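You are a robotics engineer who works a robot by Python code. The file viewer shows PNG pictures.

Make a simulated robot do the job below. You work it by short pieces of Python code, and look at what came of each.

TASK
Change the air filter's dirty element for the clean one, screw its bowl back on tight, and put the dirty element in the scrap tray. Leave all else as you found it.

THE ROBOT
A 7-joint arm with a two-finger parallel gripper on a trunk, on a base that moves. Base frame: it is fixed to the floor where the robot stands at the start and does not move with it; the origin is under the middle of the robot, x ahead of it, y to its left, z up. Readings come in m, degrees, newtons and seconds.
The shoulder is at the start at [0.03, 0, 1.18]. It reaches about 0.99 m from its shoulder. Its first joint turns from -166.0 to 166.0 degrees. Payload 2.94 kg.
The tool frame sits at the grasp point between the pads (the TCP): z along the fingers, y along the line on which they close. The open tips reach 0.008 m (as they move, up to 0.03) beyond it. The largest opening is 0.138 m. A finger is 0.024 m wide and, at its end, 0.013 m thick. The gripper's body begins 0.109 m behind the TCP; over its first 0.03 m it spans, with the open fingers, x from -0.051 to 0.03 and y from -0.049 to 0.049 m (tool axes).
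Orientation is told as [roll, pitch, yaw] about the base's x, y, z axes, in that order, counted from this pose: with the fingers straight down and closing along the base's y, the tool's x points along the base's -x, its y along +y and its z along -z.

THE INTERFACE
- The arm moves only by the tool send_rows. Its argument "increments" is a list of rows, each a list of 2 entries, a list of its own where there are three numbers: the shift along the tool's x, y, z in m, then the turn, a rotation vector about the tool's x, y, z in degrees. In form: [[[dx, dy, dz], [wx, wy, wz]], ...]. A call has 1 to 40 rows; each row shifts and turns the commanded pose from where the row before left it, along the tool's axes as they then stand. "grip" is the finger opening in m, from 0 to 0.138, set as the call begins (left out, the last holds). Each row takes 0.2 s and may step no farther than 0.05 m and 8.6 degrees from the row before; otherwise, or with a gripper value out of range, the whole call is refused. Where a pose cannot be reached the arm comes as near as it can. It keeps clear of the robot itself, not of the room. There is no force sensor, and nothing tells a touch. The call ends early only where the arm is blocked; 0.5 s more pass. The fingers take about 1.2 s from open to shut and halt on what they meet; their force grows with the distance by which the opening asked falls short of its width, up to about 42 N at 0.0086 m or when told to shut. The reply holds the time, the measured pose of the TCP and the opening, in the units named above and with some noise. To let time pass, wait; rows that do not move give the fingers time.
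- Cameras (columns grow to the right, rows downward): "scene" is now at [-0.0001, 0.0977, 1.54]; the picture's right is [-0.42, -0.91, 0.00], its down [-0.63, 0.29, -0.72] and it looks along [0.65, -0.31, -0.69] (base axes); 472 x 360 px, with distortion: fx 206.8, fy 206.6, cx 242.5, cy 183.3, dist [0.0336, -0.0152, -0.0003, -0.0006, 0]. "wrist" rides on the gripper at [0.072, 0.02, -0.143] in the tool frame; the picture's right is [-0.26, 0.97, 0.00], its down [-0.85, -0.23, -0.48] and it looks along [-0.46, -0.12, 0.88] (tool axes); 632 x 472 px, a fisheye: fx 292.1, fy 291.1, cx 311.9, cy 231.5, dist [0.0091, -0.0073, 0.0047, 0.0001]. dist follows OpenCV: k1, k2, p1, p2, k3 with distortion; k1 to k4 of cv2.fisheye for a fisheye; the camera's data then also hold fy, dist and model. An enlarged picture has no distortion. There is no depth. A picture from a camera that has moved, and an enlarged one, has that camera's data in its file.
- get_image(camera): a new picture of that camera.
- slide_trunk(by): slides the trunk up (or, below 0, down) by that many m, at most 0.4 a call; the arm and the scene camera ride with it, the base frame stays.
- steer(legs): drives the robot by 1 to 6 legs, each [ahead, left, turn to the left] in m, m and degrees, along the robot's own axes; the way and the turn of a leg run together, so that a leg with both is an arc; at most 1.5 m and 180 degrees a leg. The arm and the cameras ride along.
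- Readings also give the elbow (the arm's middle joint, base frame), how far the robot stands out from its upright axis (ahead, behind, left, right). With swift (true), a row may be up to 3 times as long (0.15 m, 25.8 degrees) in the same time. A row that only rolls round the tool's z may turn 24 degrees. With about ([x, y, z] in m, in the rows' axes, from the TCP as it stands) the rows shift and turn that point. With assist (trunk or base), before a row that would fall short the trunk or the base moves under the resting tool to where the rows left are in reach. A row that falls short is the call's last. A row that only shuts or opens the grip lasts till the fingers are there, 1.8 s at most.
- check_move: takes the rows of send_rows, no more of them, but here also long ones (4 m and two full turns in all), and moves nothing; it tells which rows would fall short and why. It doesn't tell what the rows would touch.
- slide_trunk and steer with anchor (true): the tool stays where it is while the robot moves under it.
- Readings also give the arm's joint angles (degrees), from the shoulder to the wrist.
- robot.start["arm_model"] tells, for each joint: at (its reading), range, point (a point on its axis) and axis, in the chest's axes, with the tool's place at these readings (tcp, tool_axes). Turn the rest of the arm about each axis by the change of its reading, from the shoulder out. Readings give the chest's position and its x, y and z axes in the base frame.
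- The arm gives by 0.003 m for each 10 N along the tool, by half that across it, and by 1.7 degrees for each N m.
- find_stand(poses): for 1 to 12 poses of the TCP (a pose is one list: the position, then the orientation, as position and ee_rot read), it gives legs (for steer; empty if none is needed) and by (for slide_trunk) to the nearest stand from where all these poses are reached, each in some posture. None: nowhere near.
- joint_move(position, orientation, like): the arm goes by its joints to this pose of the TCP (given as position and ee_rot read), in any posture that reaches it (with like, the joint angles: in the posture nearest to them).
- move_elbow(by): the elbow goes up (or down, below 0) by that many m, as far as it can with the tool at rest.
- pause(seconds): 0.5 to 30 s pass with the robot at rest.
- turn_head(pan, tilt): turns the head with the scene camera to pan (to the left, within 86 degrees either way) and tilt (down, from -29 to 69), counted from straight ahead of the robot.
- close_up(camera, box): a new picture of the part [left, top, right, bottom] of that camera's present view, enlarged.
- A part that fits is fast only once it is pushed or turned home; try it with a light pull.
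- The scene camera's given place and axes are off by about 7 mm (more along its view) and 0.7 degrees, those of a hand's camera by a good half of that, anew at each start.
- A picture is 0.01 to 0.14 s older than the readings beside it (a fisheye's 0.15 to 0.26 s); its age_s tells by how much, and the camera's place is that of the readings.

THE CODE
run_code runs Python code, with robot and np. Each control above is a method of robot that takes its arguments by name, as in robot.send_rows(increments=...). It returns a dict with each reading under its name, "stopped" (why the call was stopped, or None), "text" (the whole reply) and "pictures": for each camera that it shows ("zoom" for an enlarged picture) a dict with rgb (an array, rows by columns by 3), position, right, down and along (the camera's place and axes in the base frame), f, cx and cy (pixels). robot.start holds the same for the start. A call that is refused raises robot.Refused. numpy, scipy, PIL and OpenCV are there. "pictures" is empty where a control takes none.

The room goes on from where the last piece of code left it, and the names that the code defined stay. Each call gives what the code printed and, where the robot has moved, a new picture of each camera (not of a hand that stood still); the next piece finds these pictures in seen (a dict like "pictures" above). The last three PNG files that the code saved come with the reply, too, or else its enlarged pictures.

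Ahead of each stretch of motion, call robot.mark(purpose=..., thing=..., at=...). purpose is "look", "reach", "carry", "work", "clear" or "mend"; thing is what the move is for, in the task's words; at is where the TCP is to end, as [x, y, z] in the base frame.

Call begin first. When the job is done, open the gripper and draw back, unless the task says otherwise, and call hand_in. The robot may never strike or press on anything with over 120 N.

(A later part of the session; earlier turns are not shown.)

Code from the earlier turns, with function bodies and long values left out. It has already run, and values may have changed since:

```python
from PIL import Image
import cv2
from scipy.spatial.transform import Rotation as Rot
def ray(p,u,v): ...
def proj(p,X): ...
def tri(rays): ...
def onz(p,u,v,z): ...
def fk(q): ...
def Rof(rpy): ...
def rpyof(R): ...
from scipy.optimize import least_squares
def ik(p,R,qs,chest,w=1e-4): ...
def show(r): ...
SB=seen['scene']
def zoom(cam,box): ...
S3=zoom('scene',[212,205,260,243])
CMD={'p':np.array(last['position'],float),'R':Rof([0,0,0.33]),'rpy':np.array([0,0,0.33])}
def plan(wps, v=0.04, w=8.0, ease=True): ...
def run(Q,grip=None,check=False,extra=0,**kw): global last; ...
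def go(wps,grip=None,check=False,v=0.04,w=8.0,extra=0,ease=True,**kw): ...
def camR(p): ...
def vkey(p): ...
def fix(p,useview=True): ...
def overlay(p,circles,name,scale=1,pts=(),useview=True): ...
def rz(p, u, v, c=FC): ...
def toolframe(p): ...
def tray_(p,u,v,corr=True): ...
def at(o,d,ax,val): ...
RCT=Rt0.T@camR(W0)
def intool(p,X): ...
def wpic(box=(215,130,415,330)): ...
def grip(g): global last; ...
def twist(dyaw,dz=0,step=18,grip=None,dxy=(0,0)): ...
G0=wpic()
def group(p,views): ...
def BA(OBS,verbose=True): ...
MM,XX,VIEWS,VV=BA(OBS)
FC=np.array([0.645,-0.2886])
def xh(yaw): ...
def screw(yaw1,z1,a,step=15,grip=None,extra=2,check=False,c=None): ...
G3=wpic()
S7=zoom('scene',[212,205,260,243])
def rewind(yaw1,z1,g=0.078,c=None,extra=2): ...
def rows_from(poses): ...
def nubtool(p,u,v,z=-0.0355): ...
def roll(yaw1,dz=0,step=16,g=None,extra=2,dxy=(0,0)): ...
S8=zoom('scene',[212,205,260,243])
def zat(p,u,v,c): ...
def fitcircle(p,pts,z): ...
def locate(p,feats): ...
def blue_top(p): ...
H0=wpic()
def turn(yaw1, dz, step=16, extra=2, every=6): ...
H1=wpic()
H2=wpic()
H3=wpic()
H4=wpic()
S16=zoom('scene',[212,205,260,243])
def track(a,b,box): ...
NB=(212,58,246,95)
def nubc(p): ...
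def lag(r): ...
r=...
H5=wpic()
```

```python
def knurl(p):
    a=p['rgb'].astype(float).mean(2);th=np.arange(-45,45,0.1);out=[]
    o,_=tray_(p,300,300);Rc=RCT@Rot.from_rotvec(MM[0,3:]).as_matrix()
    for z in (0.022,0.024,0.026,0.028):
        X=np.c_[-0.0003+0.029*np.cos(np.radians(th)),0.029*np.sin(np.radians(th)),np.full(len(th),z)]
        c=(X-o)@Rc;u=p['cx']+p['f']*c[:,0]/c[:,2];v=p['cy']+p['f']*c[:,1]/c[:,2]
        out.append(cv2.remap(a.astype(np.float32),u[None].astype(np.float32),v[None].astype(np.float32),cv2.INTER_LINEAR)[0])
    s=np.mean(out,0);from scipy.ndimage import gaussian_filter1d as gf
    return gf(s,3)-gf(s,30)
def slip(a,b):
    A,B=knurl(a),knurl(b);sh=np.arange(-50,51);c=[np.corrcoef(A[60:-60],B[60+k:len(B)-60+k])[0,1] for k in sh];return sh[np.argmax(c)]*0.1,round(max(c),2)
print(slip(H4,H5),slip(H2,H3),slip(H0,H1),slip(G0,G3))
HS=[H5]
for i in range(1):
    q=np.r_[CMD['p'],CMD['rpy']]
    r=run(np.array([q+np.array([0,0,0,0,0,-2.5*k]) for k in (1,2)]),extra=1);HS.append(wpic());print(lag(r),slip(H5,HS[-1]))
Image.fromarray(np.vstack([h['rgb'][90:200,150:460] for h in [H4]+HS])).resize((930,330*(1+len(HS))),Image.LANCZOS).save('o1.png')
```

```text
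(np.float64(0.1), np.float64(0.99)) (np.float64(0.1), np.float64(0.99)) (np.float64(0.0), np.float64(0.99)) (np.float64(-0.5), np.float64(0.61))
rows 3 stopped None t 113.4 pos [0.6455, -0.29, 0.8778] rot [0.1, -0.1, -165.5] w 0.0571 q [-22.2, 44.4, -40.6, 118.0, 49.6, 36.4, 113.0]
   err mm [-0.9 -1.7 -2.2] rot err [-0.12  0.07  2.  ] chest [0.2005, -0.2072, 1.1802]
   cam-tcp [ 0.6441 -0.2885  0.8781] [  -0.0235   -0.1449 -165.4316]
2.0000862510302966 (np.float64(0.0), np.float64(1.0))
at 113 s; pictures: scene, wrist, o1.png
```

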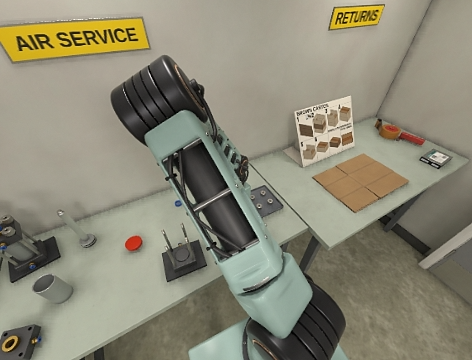

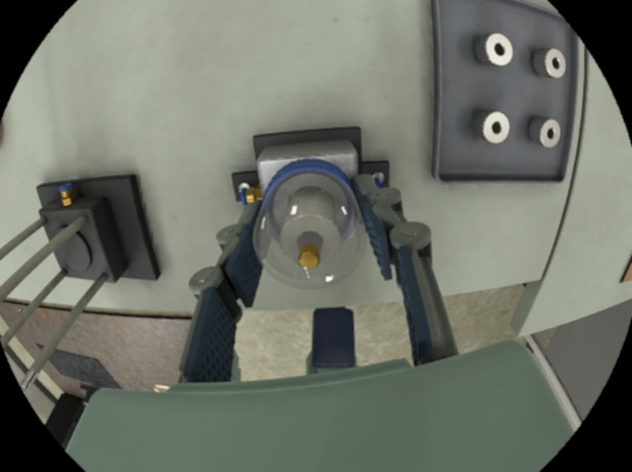

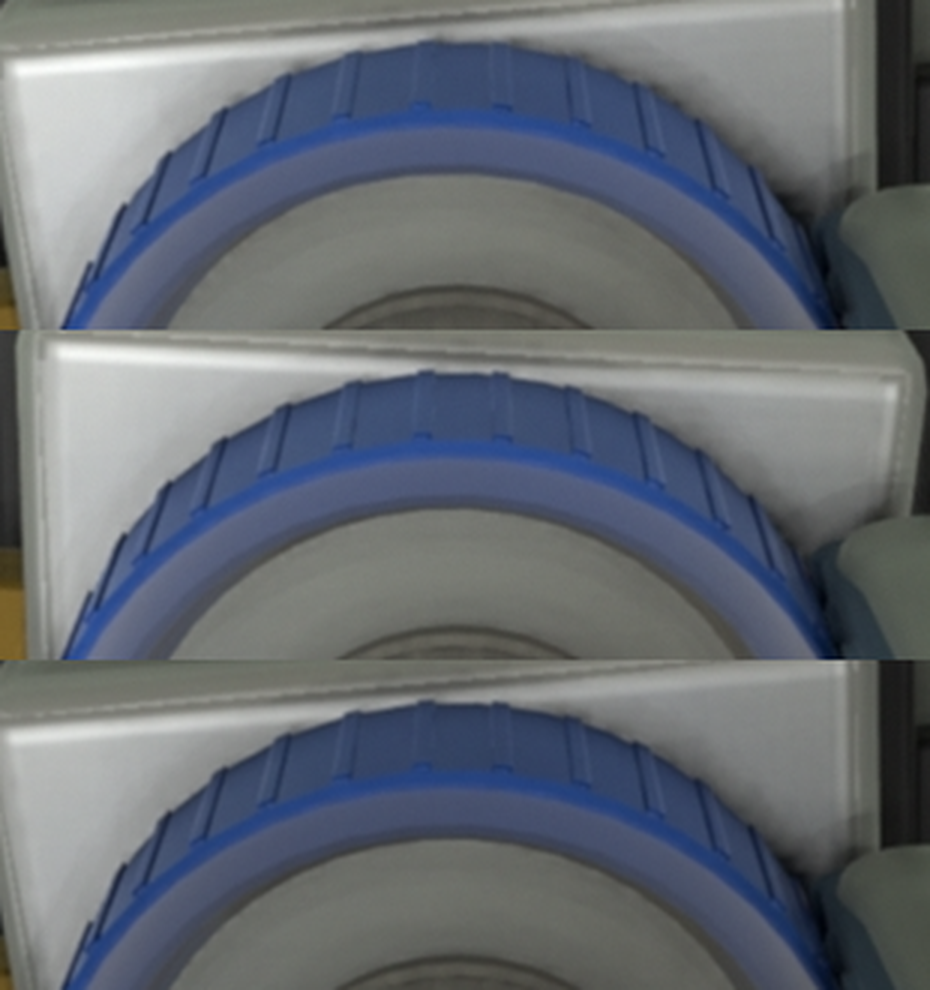

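```python
q=np.r_[CMD['p'],CMD['rpy']]
r=run(np.array([q+np.array([0,0,0,0,0,-2*k]) for k in (1,2)]),extra=2);HS.append(wpic());print(lag(r),slip(H5,HS[-1]))
```

```text
rows 4 stopped None t 114.3 pos [0.6468, -0.289, 0.8783] rot [0.2, -0.3, -169.0] w 0.0566 q [-22.6, 44.8, -41.3, 117.7, 50.2, 37.0, 116.1]
   err mm [ 0.4 -0.7 -1.7] rot err [-0.25  0.26  2.5 ] chest [0.2008, -0.2071, 1.1802]
   cam-tcp [ 0.6467 -0.2875  0.878 ] [  -0.0641   -0.1658 -168.9737]
2.5005153482142495 (np.float64(0.9), np.float64(0.29))
at 114 s; pictures: scene, wrist, 199_zoom.png
```

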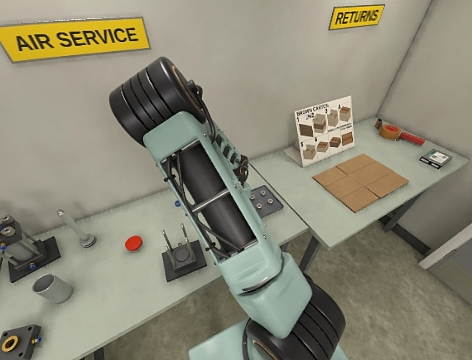

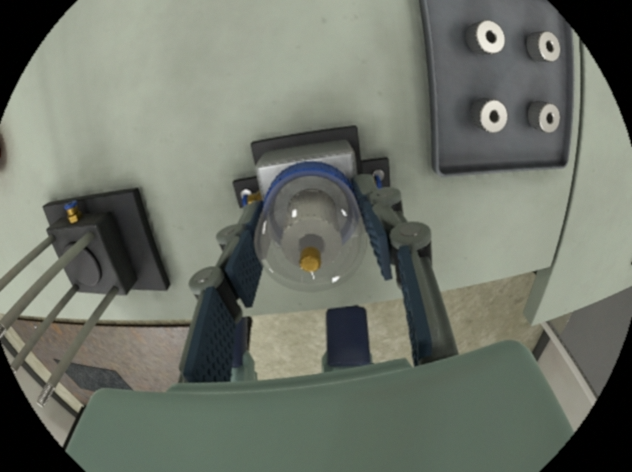

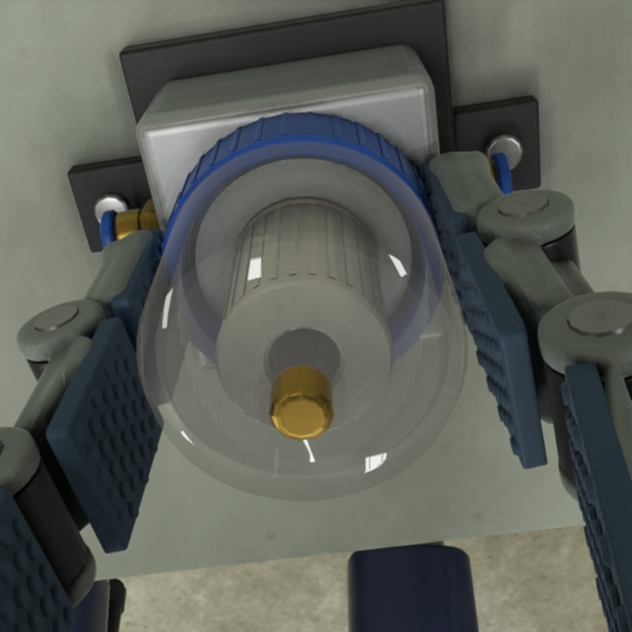

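```python
def ringc(p):
    P=np.array([nubtool(p,u,v,0.030)[:2] for u,v in blue_top(p)]);return least_squares(lambda x:np.linalg.norm(P-x[:2],axis=1)-0.029,[0,0],loss='soft_l1',f_scale=0.0002).x
def knurl(p):
    c0=ringc(p)
    a=p['rgb'].astype(float).mean(2);th=np.arange(-45,45,0.1);out=[]
    o,_=tray_(p,300,300);Rc=RCT@Rot.from_rotvec(MM[0,3:]).as_matrix()
    for z in (0.020,0.022,0.024,0.026):
        X=np.c_[c0[0]+0.029*np.cos(np.radians(th)),c0[1]+0.029*np.sin(np.radians(th)),np.full(len(th),z)]
        c=(X-o)@Rc;u=p['cx']+p['f']*c[:,0]/c[:,2];v=p['cy']+p['f']*c[:,1]/c[:,2]
        out.append(cv2.remap(a.astype(np.float32),u[None].astype(np.float32),v[None].astype(np.float32),cv2.INTER_LINEAR)[0])
    s=np.mean(out,0);from scipy.ndimage import gaussian_filter1d as gf
    return gf(s,3)-gf(s,30)
for h in HS: print(ringc(h),slip(H5,h),rpyof(toolframe(h)[1])[2])
Image.fromarray(np.vstack([h['rgb'][90:200,150:460] for h in HS])).resize((930,330*(len(HS))),Image.LANCZOS).save('o1.png')
```

```text
[-0.0002 -0.0005] (np.float64(0.0), np.float64(1.0)) -161.53823713779514
[-0.0015  0.0005] (np.float64(5.0), np.float64(0.14)) -165.43157234305082
[-0.0039  0.0005] (np.float64(0.30000000000000004), np.float64(0.09)) -168.973715353042
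at 114 s; pictures: o1.png
```

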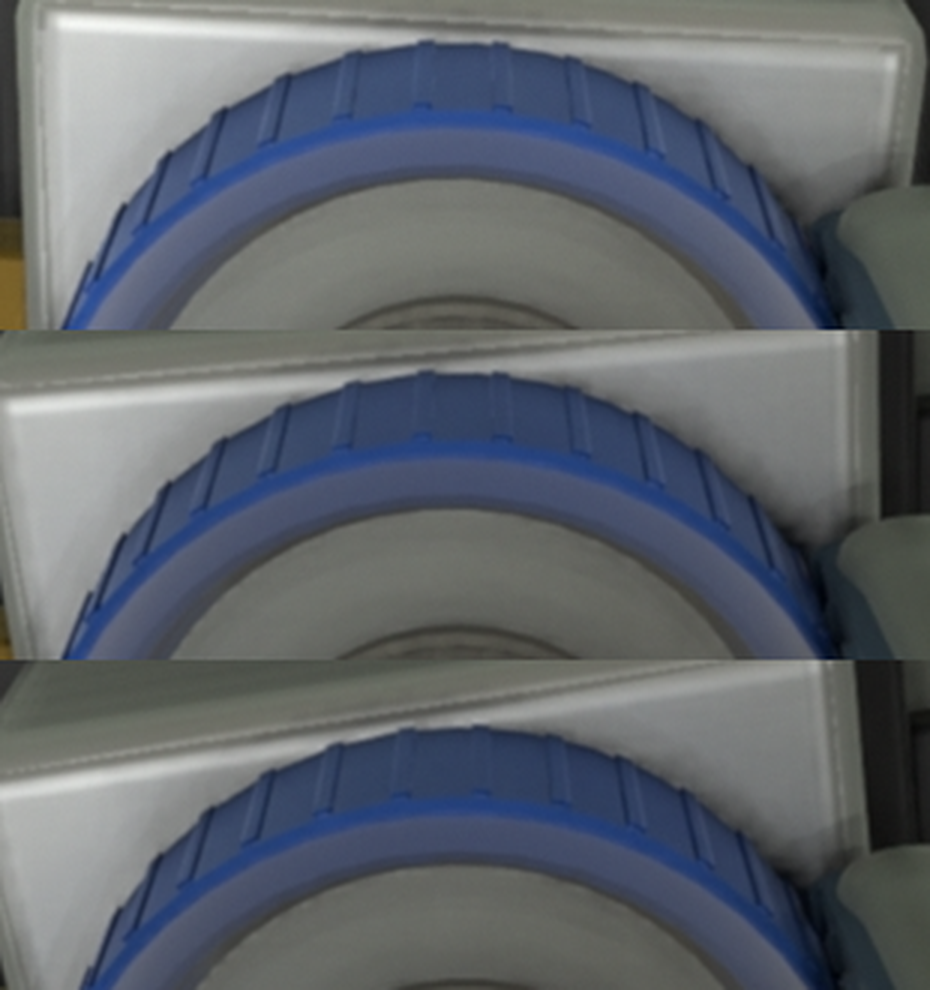

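```python
robot.mark(purpose='clear',thing="air filter's bowl",at=[0.58,-0.33,1.06])
grip(0.09)
x0,y0=CMD['p'][:2];yw=CMD['rpy'][2]
r=go([[x0,y0,0.95,0,0,yw],[0.58,-0.33,1.06,0,0,yw+30]],v=0.04,extra=2)
F0=robot.get_image(camera='wrist')['pictures']['wrist']
u,v=proj(fix(F0,False),[*FC,0.87]);F1=zoom('wrist',[u-55,max(0,v-55),u+55,max(0,v-55)+110])
```

```text
grip 0.0895 [0.6452, -0.2903, 0.8787] [0.0, -0.2, -171.4] None 115.1
rows 10 stopped None t 117.2 pos [0.579, -0.3325, 1.0586] rot [0.3, 0.0, -141.3] w 0.0899 q [-35.5, 14.4, -61.4, 122.9, 16.1, 51.0, 106.3]
   err mm [-1.  -2.5 -1.4] rot err [-0.23 -0.19  0.2 ] chest [0.2006, -0.207, 1.1802]
at 117 s; pictures: scene, wrist, 204_zoom.png
```

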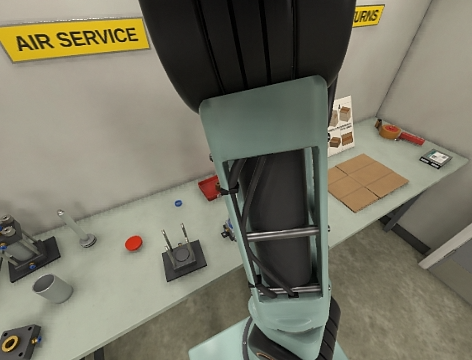

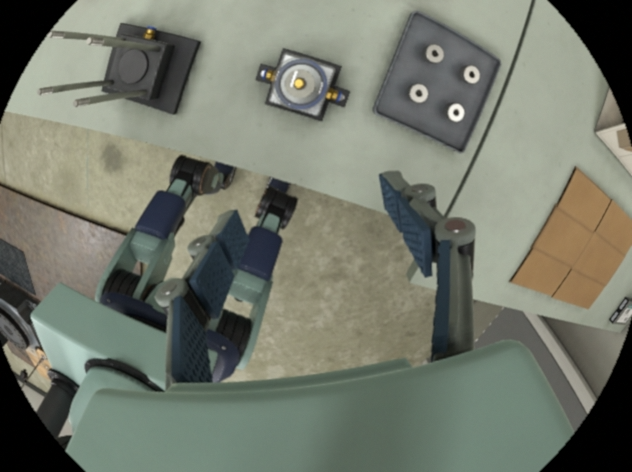

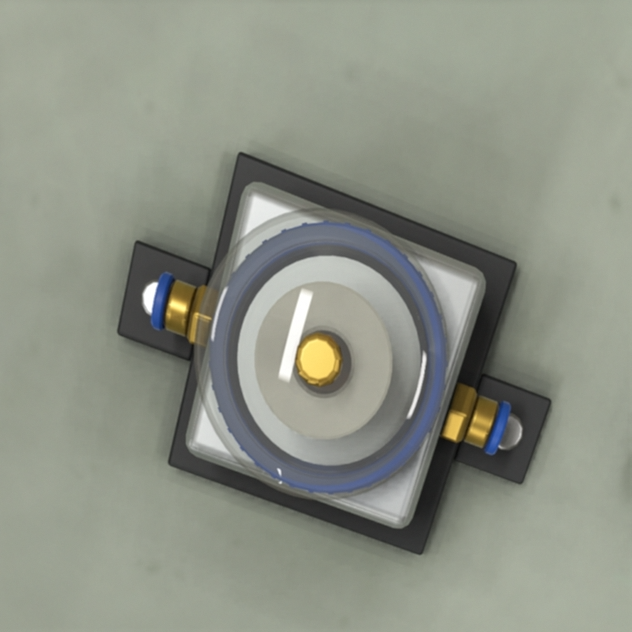

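```python
F2=zoom('scene',[190,165,240,205])
Image.fromarray(np.hstack([SB['rgb'][150:360,0:240],seen['scene']['rgb'][150:360,0:240]])).resize((1440,630),Image.LANCZOS).save('o1.png')
Image.fromarray(F2['rgb']).save('o2.png')
```

```text
at 117 s; pictures: o1.png, o2.png
```

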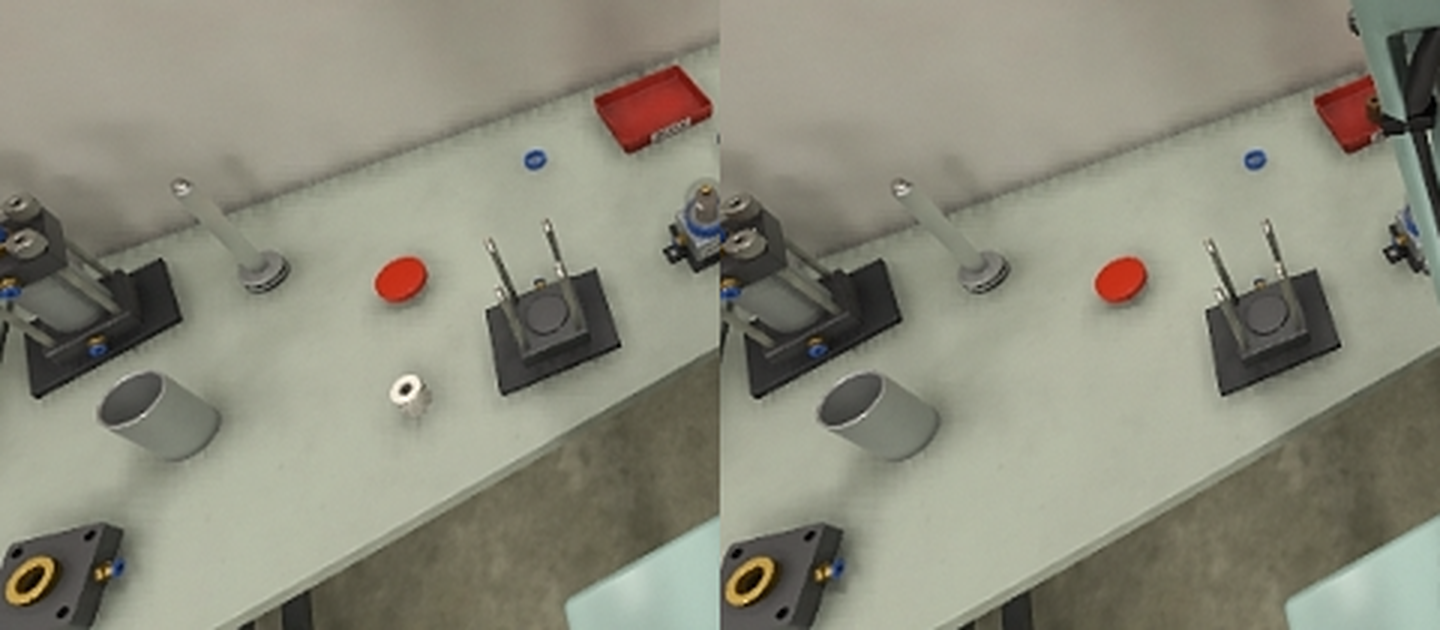

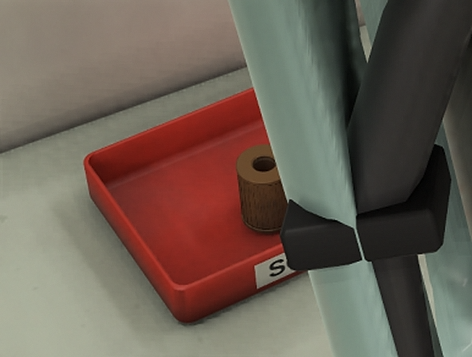

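Request:
hand_in()

```text
Handed in.
```

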